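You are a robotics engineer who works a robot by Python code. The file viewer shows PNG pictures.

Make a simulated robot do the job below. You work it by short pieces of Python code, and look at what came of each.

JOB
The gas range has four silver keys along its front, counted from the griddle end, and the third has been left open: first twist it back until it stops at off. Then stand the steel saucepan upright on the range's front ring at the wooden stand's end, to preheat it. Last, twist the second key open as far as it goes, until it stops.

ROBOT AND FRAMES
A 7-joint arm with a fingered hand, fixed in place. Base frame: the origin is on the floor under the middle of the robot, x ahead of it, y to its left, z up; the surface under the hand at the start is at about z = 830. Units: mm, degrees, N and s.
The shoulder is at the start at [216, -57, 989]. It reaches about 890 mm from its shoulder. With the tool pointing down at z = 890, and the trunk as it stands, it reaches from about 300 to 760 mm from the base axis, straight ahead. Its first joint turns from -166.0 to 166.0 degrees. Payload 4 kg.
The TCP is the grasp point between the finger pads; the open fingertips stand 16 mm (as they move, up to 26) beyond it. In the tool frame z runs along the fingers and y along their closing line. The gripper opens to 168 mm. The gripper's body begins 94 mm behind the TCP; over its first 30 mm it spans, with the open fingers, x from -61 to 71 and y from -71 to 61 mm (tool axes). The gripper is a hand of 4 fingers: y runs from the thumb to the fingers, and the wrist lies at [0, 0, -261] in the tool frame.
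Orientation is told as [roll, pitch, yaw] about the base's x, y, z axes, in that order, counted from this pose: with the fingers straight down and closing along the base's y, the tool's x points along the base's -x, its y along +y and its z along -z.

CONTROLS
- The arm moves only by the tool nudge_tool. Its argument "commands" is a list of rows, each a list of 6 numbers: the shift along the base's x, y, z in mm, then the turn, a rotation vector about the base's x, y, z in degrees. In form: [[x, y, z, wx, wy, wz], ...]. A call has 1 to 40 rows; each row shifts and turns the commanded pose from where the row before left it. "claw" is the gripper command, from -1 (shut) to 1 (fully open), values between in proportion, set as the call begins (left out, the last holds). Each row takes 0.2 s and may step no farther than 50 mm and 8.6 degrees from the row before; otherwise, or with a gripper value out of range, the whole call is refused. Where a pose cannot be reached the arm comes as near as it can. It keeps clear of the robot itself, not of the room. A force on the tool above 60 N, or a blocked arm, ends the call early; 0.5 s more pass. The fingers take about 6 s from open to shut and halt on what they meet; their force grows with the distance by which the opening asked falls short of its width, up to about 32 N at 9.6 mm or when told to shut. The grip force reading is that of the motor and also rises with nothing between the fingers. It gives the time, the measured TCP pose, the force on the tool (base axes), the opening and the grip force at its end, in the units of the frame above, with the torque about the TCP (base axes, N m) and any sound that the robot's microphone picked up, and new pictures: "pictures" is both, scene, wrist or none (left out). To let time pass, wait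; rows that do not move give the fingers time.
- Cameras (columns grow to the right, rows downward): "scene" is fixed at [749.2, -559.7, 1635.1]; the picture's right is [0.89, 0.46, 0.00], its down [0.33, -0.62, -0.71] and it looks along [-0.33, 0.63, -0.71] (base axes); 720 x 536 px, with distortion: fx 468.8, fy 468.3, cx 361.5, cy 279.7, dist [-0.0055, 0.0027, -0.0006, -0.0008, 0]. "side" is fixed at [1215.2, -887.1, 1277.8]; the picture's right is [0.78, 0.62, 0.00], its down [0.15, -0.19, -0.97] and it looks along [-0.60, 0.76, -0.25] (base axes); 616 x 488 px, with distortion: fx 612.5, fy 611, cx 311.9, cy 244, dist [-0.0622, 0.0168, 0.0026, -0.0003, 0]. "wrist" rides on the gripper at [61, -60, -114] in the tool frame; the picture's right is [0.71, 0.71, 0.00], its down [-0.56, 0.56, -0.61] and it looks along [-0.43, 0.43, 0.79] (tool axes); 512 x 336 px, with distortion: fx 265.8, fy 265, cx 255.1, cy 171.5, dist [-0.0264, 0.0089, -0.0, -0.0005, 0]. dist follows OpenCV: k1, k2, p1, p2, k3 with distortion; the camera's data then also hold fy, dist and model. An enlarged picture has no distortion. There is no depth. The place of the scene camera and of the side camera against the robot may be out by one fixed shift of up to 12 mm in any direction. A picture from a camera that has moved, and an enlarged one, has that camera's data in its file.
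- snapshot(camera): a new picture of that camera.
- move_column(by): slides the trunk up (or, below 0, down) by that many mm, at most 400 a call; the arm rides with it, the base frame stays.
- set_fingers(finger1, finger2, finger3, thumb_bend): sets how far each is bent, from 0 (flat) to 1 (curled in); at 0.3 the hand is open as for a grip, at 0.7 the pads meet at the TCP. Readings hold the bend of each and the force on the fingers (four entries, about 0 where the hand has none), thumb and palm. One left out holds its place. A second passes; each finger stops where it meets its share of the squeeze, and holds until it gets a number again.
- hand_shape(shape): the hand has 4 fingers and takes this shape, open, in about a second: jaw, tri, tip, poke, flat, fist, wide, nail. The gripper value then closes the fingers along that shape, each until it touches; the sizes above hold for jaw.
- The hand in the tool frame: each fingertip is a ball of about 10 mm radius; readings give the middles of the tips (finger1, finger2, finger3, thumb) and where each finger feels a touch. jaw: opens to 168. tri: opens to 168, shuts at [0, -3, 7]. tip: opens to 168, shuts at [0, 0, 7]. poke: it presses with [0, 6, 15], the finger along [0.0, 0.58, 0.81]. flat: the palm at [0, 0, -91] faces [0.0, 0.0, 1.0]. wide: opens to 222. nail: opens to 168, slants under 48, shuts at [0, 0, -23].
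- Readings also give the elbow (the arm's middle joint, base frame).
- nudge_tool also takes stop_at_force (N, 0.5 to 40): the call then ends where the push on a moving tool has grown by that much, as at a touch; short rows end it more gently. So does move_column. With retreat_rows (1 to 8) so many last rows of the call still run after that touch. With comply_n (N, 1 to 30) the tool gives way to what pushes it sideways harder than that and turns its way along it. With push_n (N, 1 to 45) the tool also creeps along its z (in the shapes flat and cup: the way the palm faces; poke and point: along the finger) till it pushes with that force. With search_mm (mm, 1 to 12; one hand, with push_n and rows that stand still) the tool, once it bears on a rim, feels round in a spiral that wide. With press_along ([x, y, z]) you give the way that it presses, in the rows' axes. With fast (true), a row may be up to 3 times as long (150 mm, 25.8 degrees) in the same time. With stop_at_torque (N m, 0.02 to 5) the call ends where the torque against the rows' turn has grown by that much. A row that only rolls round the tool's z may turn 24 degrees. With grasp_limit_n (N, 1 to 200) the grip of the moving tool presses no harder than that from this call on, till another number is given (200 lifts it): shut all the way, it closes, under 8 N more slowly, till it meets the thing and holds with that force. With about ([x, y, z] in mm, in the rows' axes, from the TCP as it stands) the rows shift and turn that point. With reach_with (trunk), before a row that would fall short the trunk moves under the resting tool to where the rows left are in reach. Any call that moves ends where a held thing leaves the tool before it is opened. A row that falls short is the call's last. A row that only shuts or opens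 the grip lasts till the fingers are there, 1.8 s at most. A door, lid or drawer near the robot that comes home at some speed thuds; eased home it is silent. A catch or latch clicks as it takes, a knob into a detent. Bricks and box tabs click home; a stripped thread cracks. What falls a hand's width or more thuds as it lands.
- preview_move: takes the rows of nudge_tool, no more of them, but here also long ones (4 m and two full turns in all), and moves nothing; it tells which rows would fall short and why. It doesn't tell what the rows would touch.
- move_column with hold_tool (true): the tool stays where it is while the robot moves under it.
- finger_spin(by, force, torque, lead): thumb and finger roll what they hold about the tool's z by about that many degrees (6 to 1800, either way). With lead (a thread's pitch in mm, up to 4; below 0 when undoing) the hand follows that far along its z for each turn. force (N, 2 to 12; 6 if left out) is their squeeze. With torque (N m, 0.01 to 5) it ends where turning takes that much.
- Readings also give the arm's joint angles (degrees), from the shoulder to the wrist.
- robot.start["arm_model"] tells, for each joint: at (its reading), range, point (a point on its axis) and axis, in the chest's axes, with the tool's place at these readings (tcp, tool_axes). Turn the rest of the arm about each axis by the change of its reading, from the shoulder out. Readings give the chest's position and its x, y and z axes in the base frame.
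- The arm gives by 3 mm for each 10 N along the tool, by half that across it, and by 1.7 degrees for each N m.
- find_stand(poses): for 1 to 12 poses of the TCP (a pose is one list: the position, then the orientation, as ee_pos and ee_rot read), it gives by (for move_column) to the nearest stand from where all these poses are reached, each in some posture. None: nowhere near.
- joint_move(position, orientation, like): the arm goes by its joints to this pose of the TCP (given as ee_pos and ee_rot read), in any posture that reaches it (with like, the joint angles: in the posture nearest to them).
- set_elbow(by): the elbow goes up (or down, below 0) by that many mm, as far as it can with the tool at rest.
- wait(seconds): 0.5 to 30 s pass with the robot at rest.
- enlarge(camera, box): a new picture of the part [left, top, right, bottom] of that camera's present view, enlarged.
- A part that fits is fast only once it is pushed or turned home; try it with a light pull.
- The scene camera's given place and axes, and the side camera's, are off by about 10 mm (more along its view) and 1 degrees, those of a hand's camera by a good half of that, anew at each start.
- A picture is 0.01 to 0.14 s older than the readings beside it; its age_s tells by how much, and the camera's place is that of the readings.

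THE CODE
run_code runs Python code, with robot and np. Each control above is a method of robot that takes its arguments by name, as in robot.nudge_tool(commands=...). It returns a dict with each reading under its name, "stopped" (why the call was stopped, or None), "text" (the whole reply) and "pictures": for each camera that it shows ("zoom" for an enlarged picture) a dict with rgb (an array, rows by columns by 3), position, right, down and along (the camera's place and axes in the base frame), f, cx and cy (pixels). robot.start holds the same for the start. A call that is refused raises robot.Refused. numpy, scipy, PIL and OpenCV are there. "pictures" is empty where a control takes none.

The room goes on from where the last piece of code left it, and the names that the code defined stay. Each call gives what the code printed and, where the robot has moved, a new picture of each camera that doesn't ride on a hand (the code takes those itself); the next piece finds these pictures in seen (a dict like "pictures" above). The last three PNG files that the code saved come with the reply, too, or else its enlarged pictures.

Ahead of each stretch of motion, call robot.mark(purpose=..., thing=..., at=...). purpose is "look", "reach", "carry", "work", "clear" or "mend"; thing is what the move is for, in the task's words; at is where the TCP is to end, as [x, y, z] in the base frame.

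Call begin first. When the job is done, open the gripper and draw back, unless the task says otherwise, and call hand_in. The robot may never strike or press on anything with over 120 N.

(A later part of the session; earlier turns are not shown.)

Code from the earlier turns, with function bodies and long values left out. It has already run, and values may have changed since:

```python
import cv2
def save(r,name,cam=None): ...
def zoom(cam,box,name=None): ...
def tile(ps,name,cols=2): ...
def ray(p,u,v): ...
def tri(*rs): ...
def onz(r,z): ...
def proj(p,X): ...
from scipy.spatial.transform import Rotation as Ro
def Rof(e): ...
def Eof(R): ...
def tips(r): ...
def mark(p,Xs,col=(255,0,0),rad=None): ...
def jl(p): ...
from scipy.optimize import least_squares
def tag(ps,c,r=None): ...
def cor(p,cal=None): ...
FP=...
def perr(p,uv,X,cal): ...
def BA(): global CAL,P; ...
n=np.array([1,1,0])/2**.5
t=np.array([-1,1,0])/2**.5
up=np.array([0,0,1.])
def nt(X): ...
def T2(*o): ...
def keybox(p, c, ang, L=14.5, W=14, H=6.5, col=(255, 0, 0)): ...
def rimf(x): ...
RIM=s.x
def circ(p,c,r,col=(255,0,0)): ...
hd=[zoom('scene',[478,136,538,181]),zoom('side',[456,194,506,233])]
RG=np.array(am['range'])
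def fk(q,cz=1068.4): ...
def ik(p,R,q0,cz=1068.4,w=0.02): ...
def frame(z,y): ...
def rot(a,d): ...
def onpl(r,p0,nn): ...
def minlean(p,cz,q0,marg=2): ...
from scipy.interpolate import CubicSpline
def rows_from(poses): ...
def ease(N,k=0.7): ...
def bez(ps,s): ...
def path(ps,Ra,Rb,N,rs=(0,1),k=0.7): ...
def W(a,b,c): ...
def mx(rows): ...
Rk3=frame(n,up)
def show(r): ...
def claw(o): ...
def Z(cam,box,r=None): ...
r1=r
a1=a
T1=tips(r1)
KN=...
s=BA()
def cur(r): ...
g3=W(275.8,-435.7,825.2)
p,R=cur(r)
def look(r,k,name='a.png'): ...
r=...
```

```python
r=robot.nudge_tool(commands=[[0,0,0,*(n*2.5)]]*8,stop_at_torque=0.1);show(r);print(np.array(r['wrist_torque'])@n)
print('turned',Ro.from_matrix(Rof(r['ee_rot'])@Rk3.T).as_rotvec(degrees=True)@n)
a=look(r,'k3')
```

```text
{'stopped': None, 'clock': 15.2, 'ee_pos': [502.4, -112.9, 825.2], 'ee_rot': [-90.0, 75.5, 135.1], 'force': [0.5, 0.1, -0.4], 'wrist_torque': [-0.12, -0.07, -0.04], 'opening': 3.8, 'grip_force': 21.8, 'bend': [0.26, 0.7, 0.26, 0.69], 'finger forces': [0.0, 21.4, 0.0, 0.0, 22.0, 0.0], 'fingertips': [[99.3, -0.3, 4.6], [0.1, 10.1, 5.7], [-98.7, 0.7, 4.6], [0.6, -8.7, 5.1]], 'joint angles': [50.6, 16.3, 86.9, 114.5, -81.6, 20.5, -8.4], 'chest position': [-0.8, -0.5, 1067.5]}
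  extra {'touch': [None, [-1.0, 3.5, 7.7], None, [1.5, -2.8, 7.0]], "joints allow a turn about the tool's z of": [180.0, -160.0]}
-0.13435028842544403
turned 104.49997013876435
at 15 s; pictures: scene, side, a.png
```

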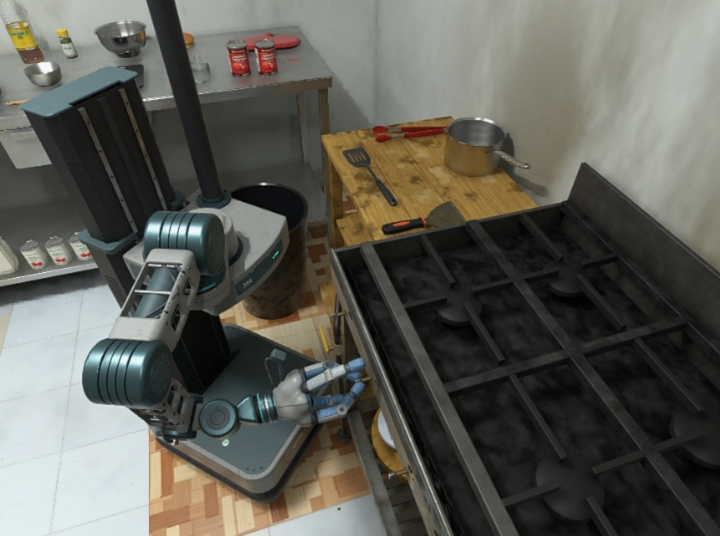

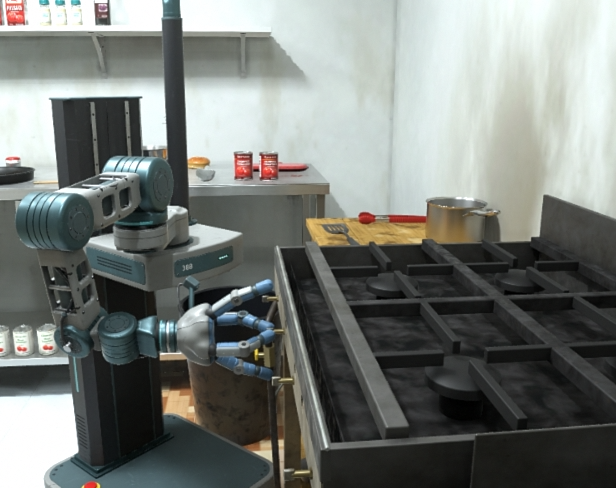

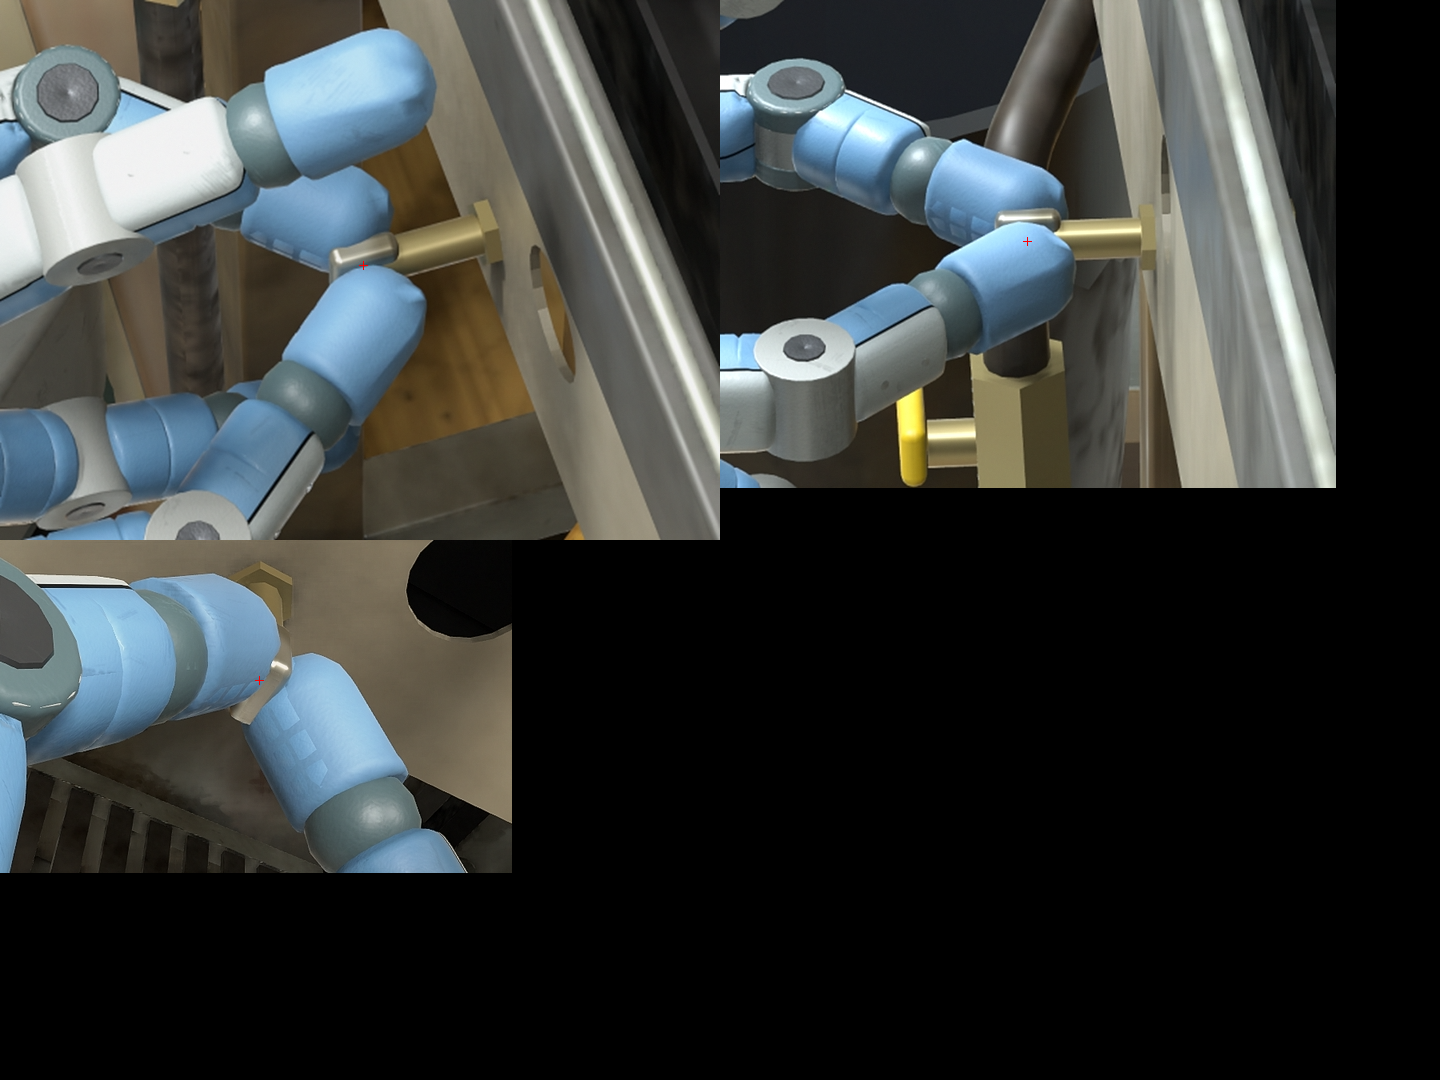

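```python
robot.mark(purpose='clear',thing='third key',at=[float(x) for x in W(238,-435,832)])
r=robot.nudge_tool(commands=[[0]*6],claw=claw(24));show(r)
r=robot.nudge_tool(commands=[[*W(-8,0,0),0,0,0],[*W(-14,0,1),0,0,0],[*W(-15,0,6),0,0,0]]);show(r);print(nt(r['ee_pos']))
a=look(r,'k3')
tile([keybox(p,P['k3'],0,13.5,13,6) for p in a[:2]],'b.png')
```

```text
{'stopped': None, 'clock': 16.5, 'ee_pos': [502.4, -113.0, 825.1], 'ee_rot': [-90.0, 75.3, 135.2], 'force': [-0.4, -0.3, -0.7], 'wrist_torque': [0.03, 0.01, 0.01], 'opening': 26.6, 'grip_force': 0.1, 'bend': [0.06, 0.64, 0.07, 0.63], 'finger forces': [0.1, 0.0, 0.0, 0.0, 0.1, 0.0], 'fingertips': [[122.6, -0.1, -11.3], [0.2, 21.9, 5.9], [-122.1, -0.4, -11.2], [0.1, -22.2, 6.2]], 'joint angles': [50.6, 16.3, 86.8, 114.5, -81.6, 20.5, -8.2], 'chest position': [-0.8, -0.6, 1067.5]}
  extra {'mean force': [-0.13, 0.15, 0.07], "joints allow a turn about the tool's z of": [180.0, -160.0]}
{'stopped': None, 'clock': 17.7, 'ee_pos': [475.7, -138.3, 831.9], 'ee_rot': [-89.8, 75.3, 135.4], 'force': [-0.2, -0.1, 0.4], 'wrist_torque': [-0.04, -0.02, 0.0], 'opening': 24.5, 'grip_force': 0.0, 'bend': [0.05, 0.64, 0.04, 0.64], 'finger forces': [0.0, 0.0, 0.0, 0.0, 0.0, 0.0], 'fingertips': [[123.2, 0.1, -11.7], [0.2, 21.9, 5.9], [-123.7, 0.1, -12.8], [-0.1, -21.8, 6.7]], 'joint angles': [55.3, 16.9, 84.7, 115.7, -79.7, 25.6, -8.1], 'chest position': [-0.6, -0.6, 1067.5]}
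  extra {"joints allow a turn about the tool's z of": [180.0, -160.0]}
[ 238.6 -434.2  831.9]
at 18 s; pictures: scene, side, a.png, b.png
```

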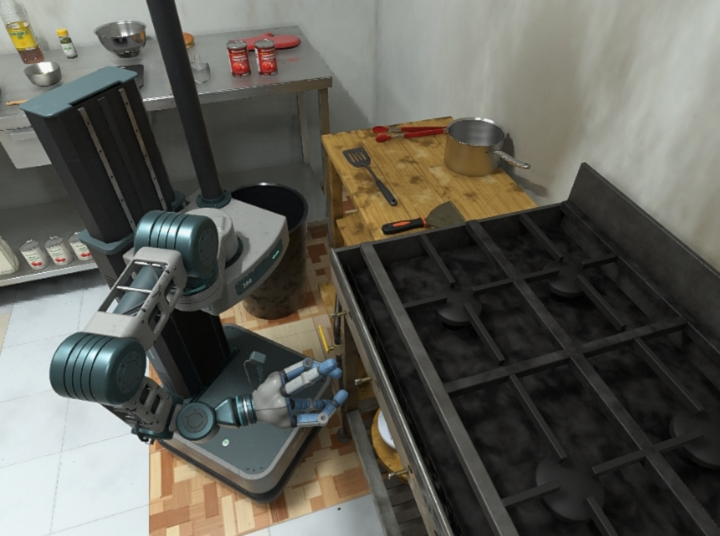

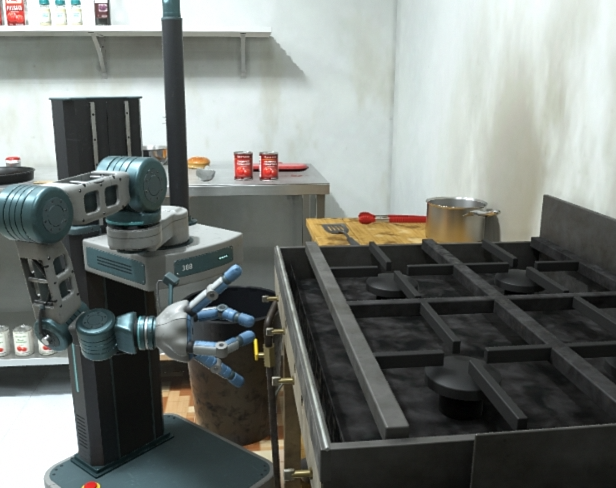

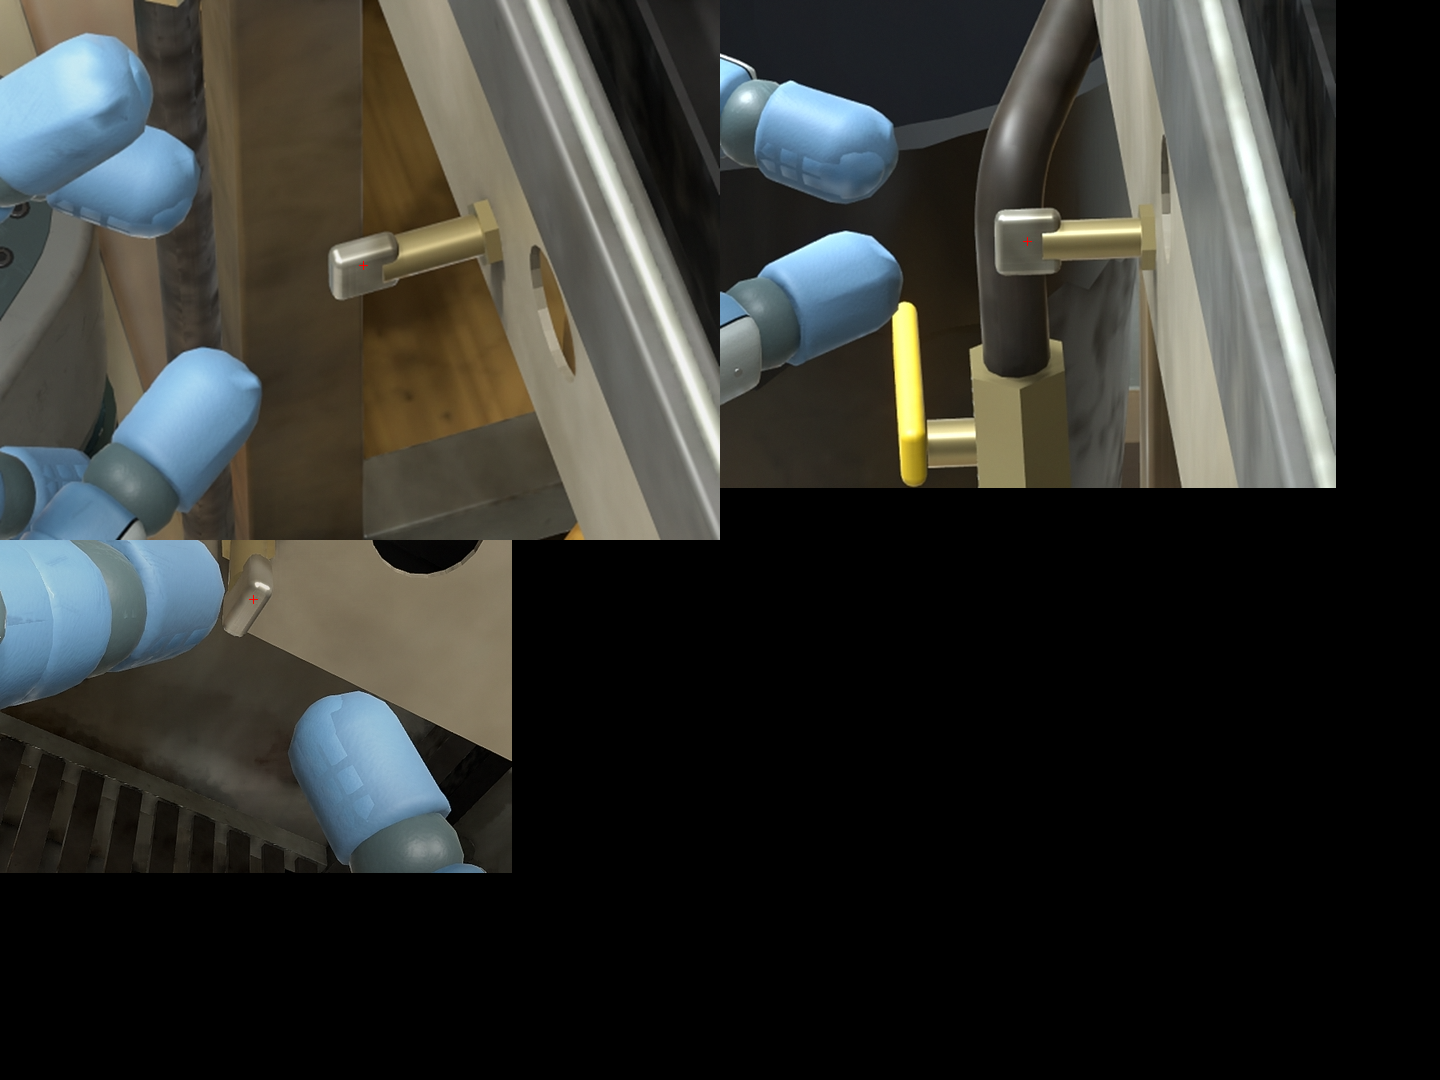

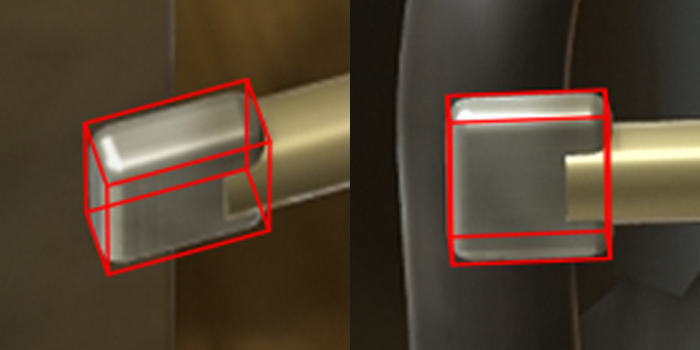

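```python
s=least_squares(rimf,RIM,diff_step=1e-3);RIM=s.x;print(RIM)
hdir=np.array([*(P['hole'][:2]-RIM[:2]),0]);hdir/=np.linalg.norm(hdir);hn=np.cross(up,hdir);C0=np.array([RIM[0],RIM[1],0])
RING=(P['far']+P['near']+P['front']+P['back'])/4;print(RING)
Rg=rot(hn,-40)@frame(hn,-up);print('cam',nt(Rg@[61,-60,-114]))
G=C0+160*hdir+933*up-3*hn
preG=G-70*hn+6*up;print(nt(G),nt(preG))
def spl(pts,Ra,Rb,N,rs=(0,1),k=0.7):
    pts=np.array(pts,float);d=np.r_[0,np.cumsum(np.linalg.norm(np.diff(pts,axis=0),axis=1))];cs=CubicSpline(d/d[-1],pts,bc_type='natural')
    w=Ro.from_matrix(Rb@Ra.T).as_rotvec()
    return [(cs(s),Ro.from_rotvec(w*np.clip((s-rs[0])/(rs[1]-rs[0]),0,1)).as_matrix()@Ra) for s in ease(N,k)]
def dbox(X):
    a=nt(X);d1=np.linalg.norm([max(310-a[0],0),max(a[1]+122,0),max(a[2]-921,0)]);d2=np.linalg.norm([max(440-a[0],0),max(a[2]-850,0)]);return min(d1,d2,950-a[0])
def sim(ps,q,cz,rad=94,every=2):
    q=np.array(q,float)
    for i,(p,R) in enumerate(ps):
        q,e=ik(p,R,q,cz);J=fk(q,cz)[2]
        hc=min([dbox(p+R@v)-12 for v in([rad,0,12],[-rad,0,12],[0,rad,12],[0,-rad,12])]+[dbox(p+R@[0,0,-110])-62,dbox(p+R@[70,-70,-120])-25])
        if i%every==0 or i==len(ps)-1: print(i,nt(p),q,round(e,1),'hand',round(hc),'arm',[round(dbox(j)-75) for j in J[[1,3,4,5]]],nt(J[3]))
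    return q
p,R=cur(r)
ps=spl([p,W(245,-434,950),W(320,-415,1050),W(500,-300,1075),W(670,-90,1050),W(755,45,985),preG],R,Rg,32,rs=(0,0.7))
qg=sim(ps,r['joint angles'],r['chest position'][2]);rows=rows_from(ps);print(mx(rows))
print(robot.preview_move(commands=rows+[[*(G-preG),0,0,0]])['text'])
```

```text
[449.  774.6 934.6  89.7]
[622.3 127.9 918.5]
cam [-112.9  -18.    85.2]
[876.   70.5 933. ] [806.3  64.5 939. ]
0 [ 238.6 -434.2  831.9] [ 55.3  17.   84.8 115.3 -79.8  25.7  -7.7] 0.0 hand 47 arm [229, 364, 325, 257] [-107.5 -439.7 1055.6]
2 [ 236.9 -434.6  858.3] [ 55.6  16.7  79.  120.6 -79.9  25.9  -5.9] 0.0 hand 48 arm [230, 373, 326, 259] [-108.3 -439.4 1082.5]
4 [ 236.6 -435.   898.6] [ 55.8  16.4  70.  127.8 -80.7  26.3  -1.9] 0.0 hand 48 arm [230, 387, 327, 259] [-105.5 -434.7 1123.4]
6 [ 244.9 -434.   949.6] [ 54.9  16.   58.5 135.5 -82.7  26.    5. ] 0.0 hand 40 arm [228, 399, 321, 252] [ -90.8 -423.  1173.9]
8 [ 273.8 -428.8 1005.5] [ 40.2  35.4  44.6 143.7 -84.   31.   13.8] 6.1 hand 14 arm [186, 398, 299, 234] [ -49.2 -387.4 1229.1]
10 [ 323.9 -413.5 1052.5] [ 22.1  55.4  36.5 147.  -84.   33.3  21.4] 35.3 hand 36 arm [138, 376, 262, 201] [   9.  -350.3 1257. ]
12 [ 386.9 -381.8 1075.6] [ 74.6 -51.8  29.3 134.8 -84.  -18.8  48.5] 0.1 hand 62 arm [280, 384, 227, 166] [  21.7 -333.6 1278.7]
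14 [ 455.4 -335.7 1078.3] [ 63.2 -54.8  26.  138.5 -79.6 -32.1  54.2] 0.0 hand 69 arm [250, 358, 171, 121] [  79.5 -317.5 1287.4]
16 [ 521.5 -281.1 1073.4] [ 48.8 -55.2  24.8 140.8 -74.3 -45.7  61.1] 0.0 hand 68 arm [210, 330, 124, 86] [ 144.1 -296.1 1290.5]
18 [ 579.4 -222.4 1069.2] [ 30.7 -49.3  23.1 143.2 -67.9 -56.7  70. ] 0.0 hand 69 arm [160, 313, 104, 74] [ 206.5 -262.8 1294.6]
20 [ 628.  -160.2 1062.8] [ 10.4 -37.6  22.8 145.3 -63.5 -64.6  77.2] 0.0 hand 60 arm [110, 302, 100, 67] [ 266.1 -219.3 1295.4]
22 [ 667.3  -95.3 1051.2] [ -9.5 -23.9  25.2 145.4 -61.3 -71.   80.1] 0.0 hand 46 arm [72, 294, 91, 55] [ 319.9 -166.8 1289.6]
24 [ 698.8  -31.4 1033. ] [-28.1  -9.7  30.6 142.5 -60.6 -76.   80.2] 0.0 hand 39 arm [56, 279, 74, 56] [ 365.3 -110.3 1275.1]
26 [ 728.3   18.6 1008.9] [-45.    6.1  38.  135.6 -60.2 -77.2  80.4] 0.0 hand 71 arm [70, 261, 61, 72] [ 398.3  -61.8 1252. ]
28 [758.7  47.4 981.7] [-61.8  24.9  44.8 125.  -52.8 -73.6  88.4] 0.0 hand 48 arm [105, 248, 63, 57] [ 410.8  -22.8 1228.2]
30 [786.9  59.2 956.4] [-71.7  34.3  50.7 113.9 -40.1 -70.2 101.6] 0.0 hand 22 arm [131, 236, 70, 31] [ 415.5    3.1 1206. ]
32 [806.3  64.5 939. ] [-75.5  37.1  55.2 106.2 -32.5 -68.2 109.4] 0.0 hand 5 arm [141, 225, 73, 14] [ 420.9   15.9 1187.8]
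(np.float64(43.2), np.float64(2.1))
would fall short: row 8, 9, 10, 11, 12, 13, 14, 15, 16, 17, 18, 19, 20, 21, 22, 23, 24, 25, 26, 27, 28, 29, 30, 31, 32, 33 (row 8: joint 5 at its end (1 is at the shoulder); short by 23.0 mm and 1.0 degrees; another posture of the arm reaches the last pose; with reach_with the robot looks for a place from which the rows are in reach)
fingertips at the last pose, as now bent (base frame): [[635.0, 598.0, 1013.0], [584.0, 664.0, 917.0], [488.0, 720.0, 855.0], [563.0, 683.0, 951.0]]
at 18 s; pictures: scene, side
```

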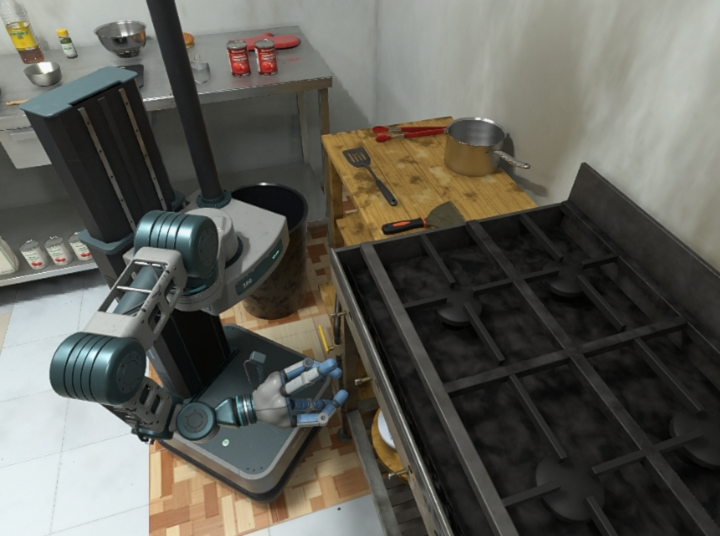

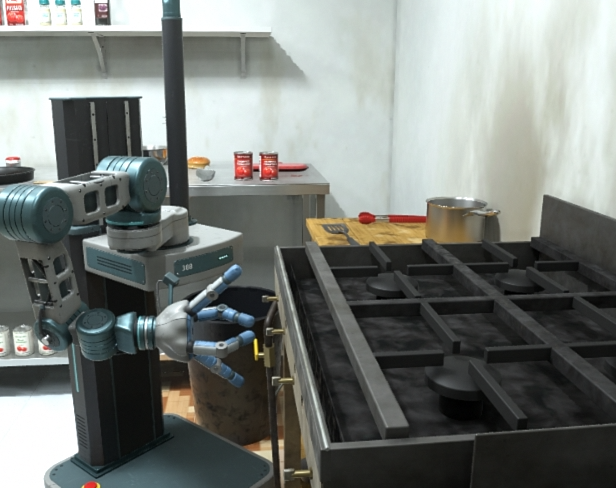

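```python
def dbox(X):
    a=np.array([X@n,X@t,X[2]])
    def sd(v): v=np.array(v);return np.linalg.norm(np.maximum(v,0))+min(v.max(),0)
    return min(sd([310-a[0],a[1]+122,a[2]-921]),sd([440-a[0],a[2]-845]),950-a[0])
def handpts(p,R,rad): return [(p+R@v,12) for v in([rad,0,12],[-rad,0,12],[0,rad,12],[0,-rad,12])]+[(p+R@[0,0,-110],62),(p+R@[70,-70,-120],25)]
def jplan(qa,qb,cz,radf,clear=55,extra=None,M=24):
    qa=np.array(qa,float);qb=np.array(qb,float);S=np.linspace(0,1,M+1)
    def Q(x,S): return np.array([bez([qa,x[:7],x[7:14],x[14:],qb],s) for s in S])
    def f(x):
        qs=Q(x,S);res=[];pp=[]
        for s,q in zip(S,qs):
            p,R,J=fk(q,cz);pp.append(p)
            for X,rr in handpts(p,R,radf(s))+[(J[4],75),(J[5],62)]:
                d=dbox(X)
                if extra: d=min(d,extra(X))
                res.append(2*max(0,min(clear,25+300*min(s,1-s))-(d-rr)))
        pp=np.array(pp)
        lim=np.maximum(0,qs-(RG[:,1]-8))+np.maximum(0,(RG[:,0]+8)-qs)
        return np.r_[res,(np.diff(qs,axis=0)*3).ravel(),(np.diff(pp,axis=0)*0.7).ravel(),(np.diff(pp,2,axis=0)*1.0).ravel(),3*lim.ravel()]
    s=least_squares(f,np.r_[qa*.75+qb*.25,(qa+qb)/2,qa*.25+qb*.75],max_nfev=30)
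    return lambda S:Q(s.x,S)
def toposes(Qf,cz,N,a,b,k=0.7):
    S=ease(N,k);ps=[fk(q,cz)[:2] for q in Qf(S)]
    d0,d1=a[0]-ps[0][0],b[0]-ps[-1][0];w0_,w1_=[Ro.from_matrix(x[1]@y[1].T).as_rotvec() for x,y in((a,ps[0]),(b,ps[-1]))]
    return [(p+d0*(1-s)+d1*s,Ro.from_rotvec(w0_*(1-s)+w1_*s).as_matrix()@R) for s,(p,R) in zip(S,ps)]
cz=r['chest position'][2]
qg,e=ik(preG,Rg,np.array([-60,15,55,106,-20,-68,120.]),cz);print(qg,e)
Qf=jplan(r['joint angles'],qg,cz,lambda s:max(55,94-80*s))
ps=toposes(Qf,cz,34,cur(r),(preG,Rg))
sim(ps,r['joint angles'],cz,rad=65);rows=rows_from(ps);print(mx(rows))
print(robot.preview_move(commands=rows+[[*(G-preG),0,0,0],[0,0,130,0,0,0]])['text'])
```

```text
[-67.5  22.9  52.6 109.9 -17.3 -71.8 123.5] 0.006342260525324834
0 [ 238.6 -434.2  831.9] [ 55.3  17.   84.8 115.3 -79.8  25.7  -7.7] 0.0 hand 47 arm [229, 364, 325, 257] [-107.5 -439.7 1055.6]
2 [ 228.9 -415.4  838.8] [ 56.8  15.9  81.6 116.8 -77.6  30.6  -1.5] 0.0 hand 52 arm [233, 374, 333, 266] [-113.1 -438.4 1070.1]
4 [ 218.4 -384.2  854.5] [ 57.9  14.1  76.7 119.4 -75.   37.9   7.9] 0.0 hand 56 arm [236, 382, 337, 270] [-113.1 -438.  1092.9]
6 [ 210.4 -341.9  881.1] [ 57.7  11.6  70.1 123.3 -73.1  46.8  19.8] 0.0 hand 57 arm [235, 381, 329, 261] [ -99.2 -439.4 1122.9]
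8 [ 206.  -292.5  916.2] [ 55.2   8.5  62.2 128.1 -72.3  56.1  33.2] 0.0 hand 58 arm [228, 369, 301, 231] [ -65.8 -440.3 1158.2]
10 [ 206.1 -241.7  952.9] [ 50.1   5.1  53.4 133.6 -72.6  63.9  47. ] 0.0 hand 64 arm [214, 348, 255, 181] [ -12.6 -434.9 1195.3]
12 [ 214.4 -193.   983.4] [ 42.4   1.9  44.3 138.9 -73.9  68.6  60.4] 0.0 hand 67 arm [192, 326, 198, 124] [  53.7 -416.2 1230. ]
14 [ 236.3 -145.7 1002.8] [ 32.3  -0.6  36.1 143.3 -75.9  68.5  72.9] 0.0 hand 58 arm [165, 311, 144, 78] [ 122.3 -381.9 1258.4]
16 [ 277.3  -95.5 1010.1] [ 20.6  -2.2  29.5 145.7 -77.9  62.4  84.1] 0.0 hand 39 arm [134, 304, 106, 63] [ 184.  -336.1 1278. ]
18 [ 340.6  -40.5 1007.3] [  7.9  -2.5  25.3 145.7 -78.6  50.3  93.3] 0.0 hand 51 arm [104, 301, 93, 75] [ 235.8 -285.2 1289.4]
20 [426.3  14.1 997.4] [ -5.   -1.5  23.6 143.2 -76.6  32.9 100.2] 0.0 hand 54 arm [79, 299, 100, 83] [ 278.7 -233.8 1293.6]
22 [528.2  56.  984.1] [-17.4   0.6  24.4 138.6 -71.6  12.1 105.3] 0.0 hand 62 arm [62, 296, 104, 81] [ 315.  -184.8 1291.6]
24 [631.2  74.7 972.3] [-28.6   3.2  27.3 132.9 -63.4  -9.6 109.3] 0.0 hand 51 arm [56, 288, 101, 70] [ 346.3 -139.2 1284.1]
26 [716.   71.5 965. ] [-38.6   6.2  31.8 126.9 -52.8 -29.8 113. ] 0.0 hand 45 arm [61, 276, 92, 61] [ 373.1  -97.1 1271.5]
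28 [770.7  60.  961.2] [-47.7  10.2  37.3 121.4 -41.1 -46.6 116.7] 0.0 hand 44 arm [75, 265, 82, 61] [ 395.1  -58.4 1254.5]
30 [797.5  54.  956.5] [-56.2  15.3  43.2 116.6 -30.3 -59.  120.1] 0.0 hand 43 arm [92, 253, 81, 68] [ 411.5  -24.  1234.2]
32 [806.   57.2 948.3] [-63.4  20.4  48.7 112.5 -22.7 -67.1 121.9] 0.0 hand 39 arm [109, 243, 85, 40] [ 421.7    3.  1213.6]
34 [806.3  64.5 939. ] [-67.9  23.8  52.8 109.8 -18.7 -71.6 122.2] 0.0 hand 32 arm [121, 236, 87, 19] [ 427.    19.8 1197.6]
(np.float64(55.9), np.float64(9.9))
every row is in reach
fingertips at the last pose, as now bent (base frame): [[635.0, 598.0, 1143.0], [584.0, 664.0, 1047.0], [488.0, 720.0, 985.0], [563.0, 683.0, 1081.0]]
at 18 s; pictures: scene, side
```

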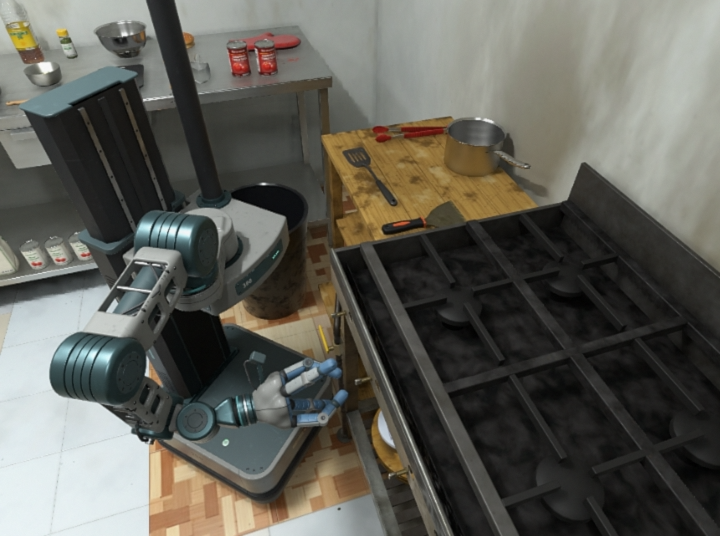

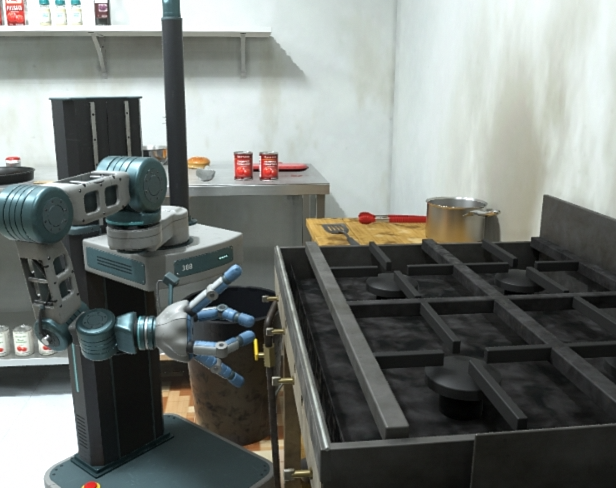

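```python
def toposes(Qf,cz,N,a,b,ramp=4):
    S0=np.linspace(0,1,201);qs=Qf(S0);pp=[fk(q,cz)[:2] for q in qs];rw=np.array(rows_from(pp))
    L=np.r_[0,np.cumsum(np.sqrt((np.linalg.norm(rw[:,:3],axis=1)/50)**2+(np.linalg.norm(rw[:,3:],axis=1)/8.6)**2+(np.abs(np.diff(qs,axis=0)).max(1)/12)**2))]
    v=np.minimum(1,np.minimum(np.arange(1,N+1),np.arange(N,0,-1))/ramp);S=np.interp(np.r_[0,np.cumsum(v)]/v.sum(),L/L[-1],S0)
    ps=[fk(q,cz)[:2] for q in Qf(S)]
    d0,d1=a[0]-ps[0][0],b[0]-ps[-1][0];w0_,w1_=[Ro.from_matrix(x[1]@y[1].T).as_rotvec() for x,y in((a,ps[0]),(b,ps[-1]))]
    return [(p+d0*(1-s)+d1*s,Ro.from_rotvec(w0_*(1-s)+w1_*s).as_matrix()@R) for s,(p,R) in zip(S,ps)]
ps=toposes(Qf,cz,38,cur(r),(preG,Rg));rows=rows_from(ps);print(mx(rows))
tx=robot.preview_move(commands=rows+[[*(G-preG),0,0,0]])['text'];print(tx)
if tx.startswith('every') and mx(rows)[0]<50 and mx(rows)[1]<8.6:
    robot.mark(purpose='reach',thing='steel saucepan',at=[float(x) for x in G])
    r=robot.hand_shape(shape='jaw')
    r=robot.nudge_tool(commands=rows,claw=claw(90),grasp_limit_n=200,pictures='wrist');show(r);print(nt(r['ee_pos']))
    w2=save(r,'w2.png');tag([w2],'wrist',r);r2=r
    a2=[Z('scene',[420,105,550,202]),Z('side',[395,160,515,255])]
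    tile([mark(cor(p),tips(r),(0,255,0),10) for p in a2],'a.png')
```

```text
(np.float64(44.4), np.float64(7.6))
would fall short: row 14 (row 14: the arm would meet the robot's body; short by 12.0 mm and 4.0 degrees; another posture of the arm reaches the last pose; with reach_with the robot looks for a place from which the rows are in reach)
fingertips at the last pose, as now bent (base frame): [[635.0, 598.0, 1013.0], [584.0, 664.0, 917.0], [488.0, 720.0, 855.0], [564.0, 683.0, 951.0]]
at 18 s; pictures: scene, side
```

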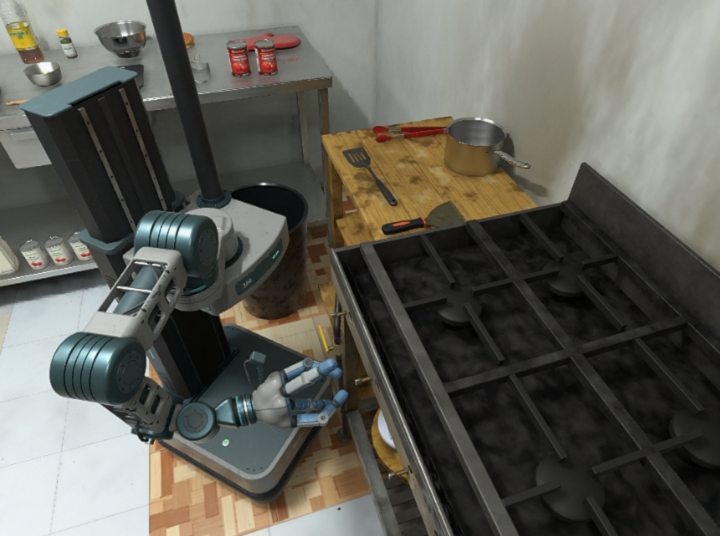

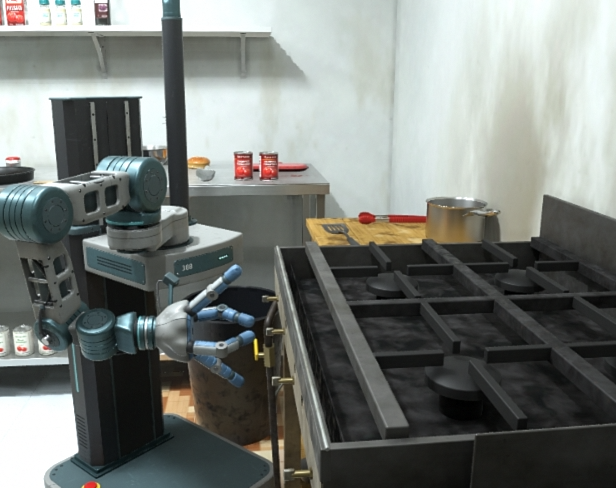

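```python
def dself(X,J,cz):
    d=[np.linalg.norm(X-J[2])-95,np.linalg.norm(X-(J[1]-[0,0,30]))-80]
    v=np.abs(X-[60,0,cz-215])-[170,130,55];d.append(np.linalg.norm(np.maximum(v,0))+min(v.max(),0))
    return min(d)
def jplan(qa,qb,cz,radf,clear=55,extra=None,M=24,selfc=45):
    qa=np.array(qa,float);qb=np.array(qb,float);S=np.linspace(0,1,M+1)
    def Q(x,S): return np.array([bez([qa,x[:7],x[7:14],x[14:],qb],s) for s in S])
    def f(x):
        qs=Q(x,S);res=[];pp=[]
        for s,q in zip(S,qs):
            p,R,J=fk(q,cz);pp.append(p)
            for X,rr in handpts(p,R,radf(s))+[(J[4],75),(J[5],62)]:
                d=dbox(X)
                if extra: d=min(d,extra(X))
                res.append(2*max(0,min(clear,25+300*min(s,1-s))-(d-rr)))
            for X,rr in handpts(p,R,radf(s))+[(J[5],45)]: res.append(2*max(0,selfc-(dself(X,J,cz)-rr)))
        pp=np.array(pp)
        lim=np.maximum(0,qs-(RG[:,1]-8))+np.maximum(0,(RG[:,0]+8)-qs)
        return np.r_[res,(np.diff(qs,axis=0)*3).ravel(),(np.diff(pp,axis=0)*0.7).ravel(),(np.diff(pp,2,axis=0)*1.0).ravel(),3*lim.ravel()]
    s=least_squares(f,np.r_[qa*.75+qb*.25,(qa+qb)/2,qa*.25+qb*.75],max_nfev=30)
    return lambda S:Q(s.x,S)
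def sim(ps,q,cz,rad=94,every=2):
    q=np.array(q,float)
    for i,(p,R) in enumerate(ps):
        q,e=ik(p,R,q,cz);J=fk(q,cz)[2];hp=handpts(p,R,rad)
        if i%every==0 or i==len(ps)-1: print(i,nt(p),q,round(e,1),'hand',round(min(dbox(X)-rr for X,rr in hp)),'self',round(min(dself(X,J,cz)-rr for X,rr in hp)),'arm',[round(dbox(j)-70) for j in J[[1,3,4,5]]])
    return q
Qf=jplan(r['joint angles'],qg,cz,lambda s:max(55,94-80*s))
ps=toposes(Qf,cz,38,cur(r),(preG,Rg));rows=rows_from(ps);print(mx(rows))
sim(ps,r['joint angles'],cz,rad=65)
tx=robot.preview_move(commands=rows+[[*(G-preG),0,0,0]])['text'];print(tx)
```

```text
(np.float64(35.0), np.float64(3.7))
0 [ 238.6 -434.2  831.9] [ 55.3  17.   84.8 115.3 -79.8  25.7  -7.7] 0.0 hand 47 self 107 arm [234, 369, 330, 262]
2 [ 232.  -440.4  842.6] [ 55.5  16.4  79.7 116.2 -79.2  27.   -5.1] 0.0 hand 51 self 110 arm [234, 375, 336, 268]
4 [ 219.6 -452.   870.8] [ 55.6  15.3  67.8 118.4 -77.9  30.1   1.3] 0.0 hand 58 self 121 arm [234, 391, 344, 278]
6 [ 213.  -458.9  907.6] [ 55.   14.3  54.  120.9 -77.1  33.5   9.4] 0.0 hand 67 self 121 arm [233, 406, 348, 281]
8 [ 218.7 -457.3  947.4] [ 53.3  13.4  40.1 123.6 -77.1  36.2  18.6] 0.0 hand 61 self 121 arm [228, 417, 349, 281]
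10 [ 242.7 -445.4  986.8] [ 50.1  12.3  26.8 126.4 -77.5  37.4  29.2] 0.0 hand 55 self 129 arm [219, 419, 341, 275]
12 [ 287.9 -423.1 1020.6] [ 44.7  10.9  15.6 129.  -77.8  36.1  40.4] 0.0 hand 48 self 127 arm [204, 413, 323, 261]
14 [ 344.6 -394.3 1044.7] [ 37.9   9.5   8.4 131.  -77.2  32.2  50.4] 0.0 hand 52 self 131 arm [185, 402, 298, 241]
16 [ 404.1 -361.8 1061.4] [ 30.3   8.2   4.3 132.5 -75.6  26.5  58.9] 0.0 hand 70 self 141 arm [164, 390, 270, 221]
18 [ 461.6 -327.  1072.5] [ 22.4   7.2   2.6 133.5 -73.2  19.8  66.2] 0.0 hand 82 self 155 arm [143, 379, 245, 203]
20 [ 516.4 -290.2 1078.6] [ 14.2   6.4   2.5 134.  -69.9  12.3  72.8] 0.0 hand 89 self 172 arm [123, 368, 223, 190]
22 [ 568.4 -251.2 1079.6] [  5.7   5.9   3.7 134.3 -65.8   4.1  78.8] 0.0 hand 93 self 190 arm [105, 357, 206, 180]
24 [ 617.6 -209.6 1074.8] [ -3.2   5.6   6.  134.1 -61.   -4.7  84.7] 0.0 hand 91 self 209 arm [88, 346, 195, 167]
26 [ 663.2 -165.4 1063.7] [-12.4   5.6   9.4 133.4 -55.3 -14.1  90.6] 0.0 hand 82 self 230 arm [73, 335, 183, 149]
28 [ 704.  -119.  1046.6] [-22.1   6.1  14.  132.1 -48.7 -24.2  96.6] 0.0 hand 65 self 251 arm [63, 323, 167, 126]
30 [ 738.9  -71.2 1024.7] [-32.1   7.3  19.8 130.  -41.3 -34.9 102.9] 0.0 hand 42 self 274 arm [62, 311, 146, 98]
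32 [ 767.2  -23.2 1000. ] [-42.7   9.6  27.3 126.6 -33.  -46.  109.6] 0.0 hand 52 self 297 arm [72, 296, 120, 72]
34 [788.7  22.3 974.1] [-53.8  13.9  36.8 121.2 -24.6 -57.5 116.6] 0.0 hand 66 self 323 arm [92, 277, 102, 70]
36 [802.1  55.1 950.1] [-63.7  19.9  47.4 114.  -18.4 -67.7 122.2] 0.0 hand 43 self 349 arm [115, 255, 98, 47]
38 [806.3  64.5 939. ] [-67.3  22.6  52.6 110.  -16.7 -71.8 124.1] 0.0 hand 32 self 359 arm [125, 242, 92, 24]
every row is in reach
fingertips at the last pose, as now bent (base frame): [[635.0, 598.0, 1014.0], [584.0, 664.0, 917.0], [488.0, 720.0, 855.0], [563.0, 683.0, 951.0]]
at 18 s; pictures: scene, side
```

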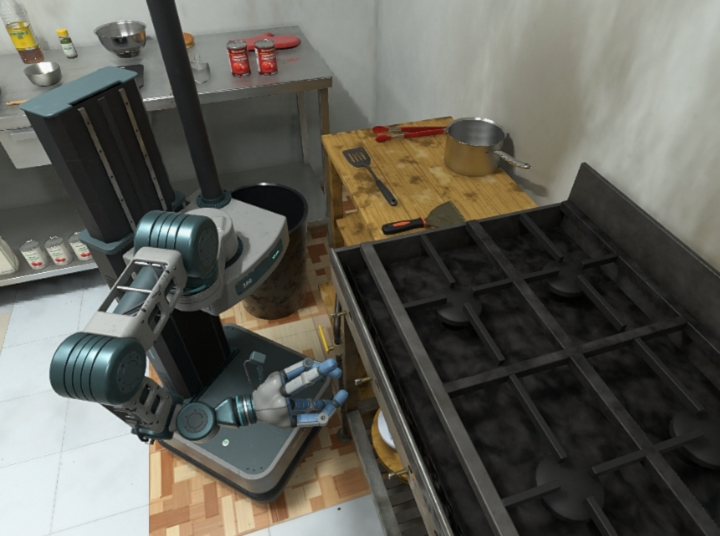

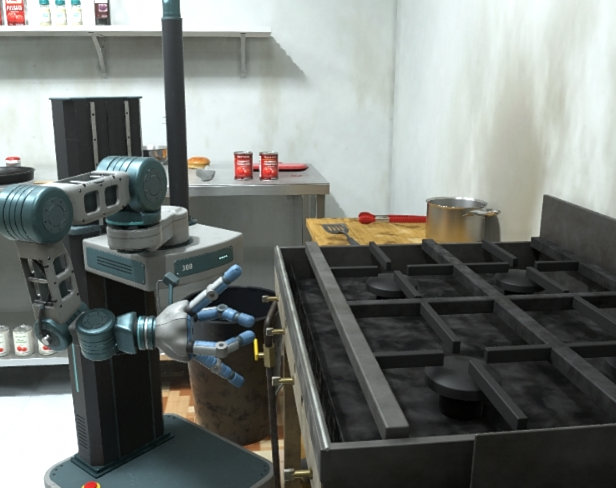

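```python
robot.mark(purpose='reach',thing='steel saucepan',at=[float(x) for x in G])
r=robot.hand_shape(shape='jaw')
r=robot.nudge_tool(commands=rows,claw=claw(90),grasp_limit_n=200,pictures='wrist');show(r);print(nt(r['ee_pos']))
w2=save(r,'w2.png');tag([w2],'wrist',r);r2=r
a2=[Z('scene',[420,105,550,202]),Z('side',[395,160,515,255])]
tile([mark(cor(p),tips(r),(0,255,0),10) for p in a2],'a.png')
```

```text
{'stopped': None, 'clock': 26.6, 'ee_pos': [524.3, 615.2, 939.9], 'ee_rot': [-90.1, 39.5, 140.1], 'force': [0.1, 0.2, 0.2], 'wrist_torque': [0.01, -0.01, 0.04], 'opening': 89.5, 'grip_force': 0.1, 'bend': [0.49, 0.49, 0.48, 0.49], 'finger forces': [0.1, 0.0, 0.0, 0.1, 0.1, 0.1], 'fingertips': [[53.6, -0.4, 7.7], [-0.6, 54.6, 6.1], [-55.1, -0.7, 7.3], [-0.3, -54.0, 6.8]], 'joint angles': [-66.5, 21.4, 52.4, 110.2, -16.3, -71.9, 124.9], 'chest position': [-0.3, -0.4, 1067.5]}
  extra {"joints allow a turn about the tool's z of": [60.0, -360.0]}
[805.7  64.3 939.9]
at 27 s; pictures: scene, side, w2.png, a.png
```

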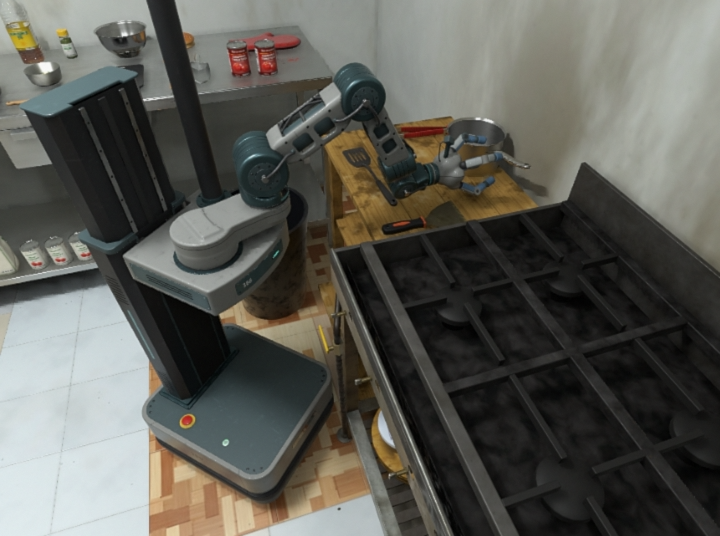

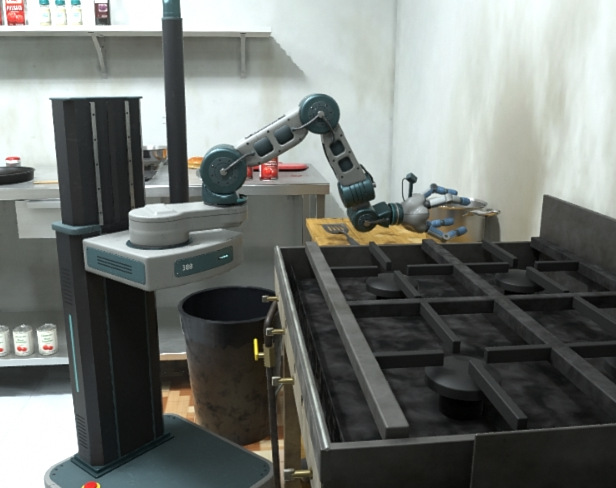

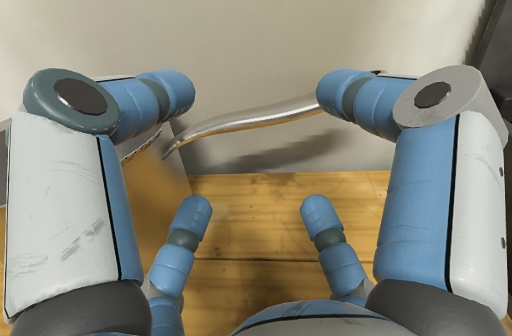

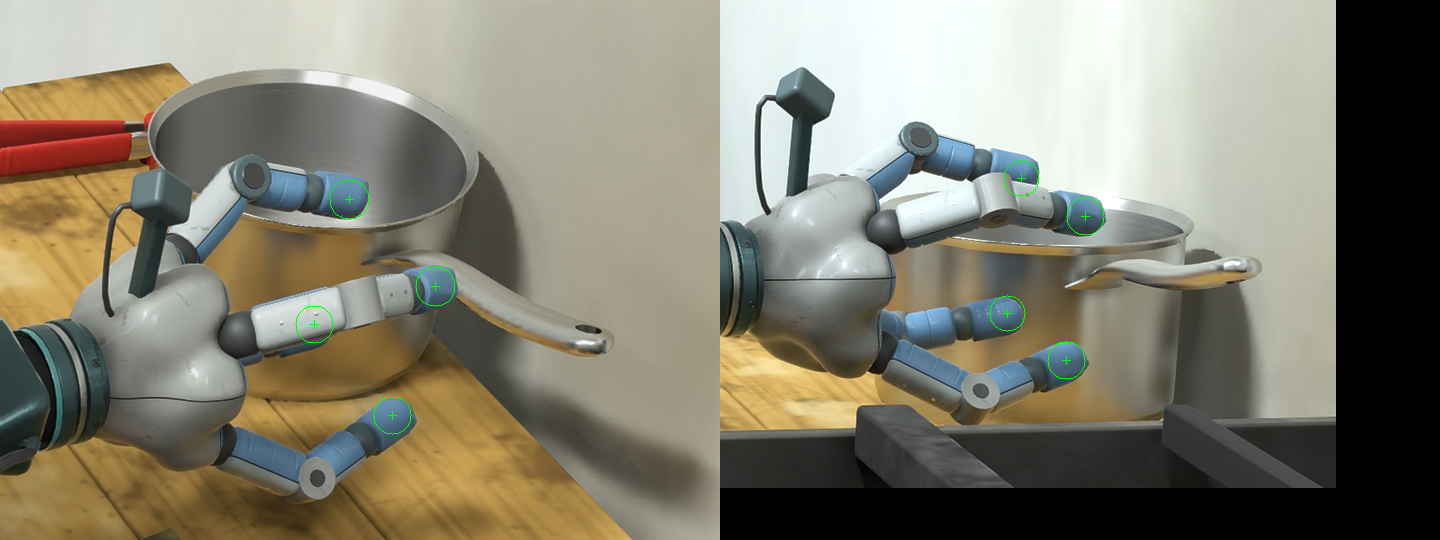

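```python
wh=Z('wrist',[150,60,350,190],r)
HM=[(113,927,18,6),(132,931,20,9),(160,933,22,12),(188,937,23,14),(213,943,24,14),(240,952,24,11)]
def hov(p,M=lambda X:X):
    q=dict(p);q['rgb']=p['rgb'].copy();a=np.linspace(0,2*np.pi,40)
    for rr,z,w,h in HM:
        X=C0+rr*hdir+z*up+np.outer(np.cos(a)*w/2,hn)+np.outer(np.sin(a)*h/2,up)
        cv2.polylines(q['rgb'],[(proj(cor(p),M(X))*16).round().astype(np.int32)],False,(255,0,0),1,cv2.LINE_AA,4)
    return q
big=hov(wh);big['rgb']=cv2.resize(big['rgb'],None,fx=1.4,fy=1.4,interpolation=cv2.INTER_CUBIC)
tile([hov(hd[0]),hov(hd[1]),big],'a.png')
```

```text
at 27 s; pictures: a.png
```

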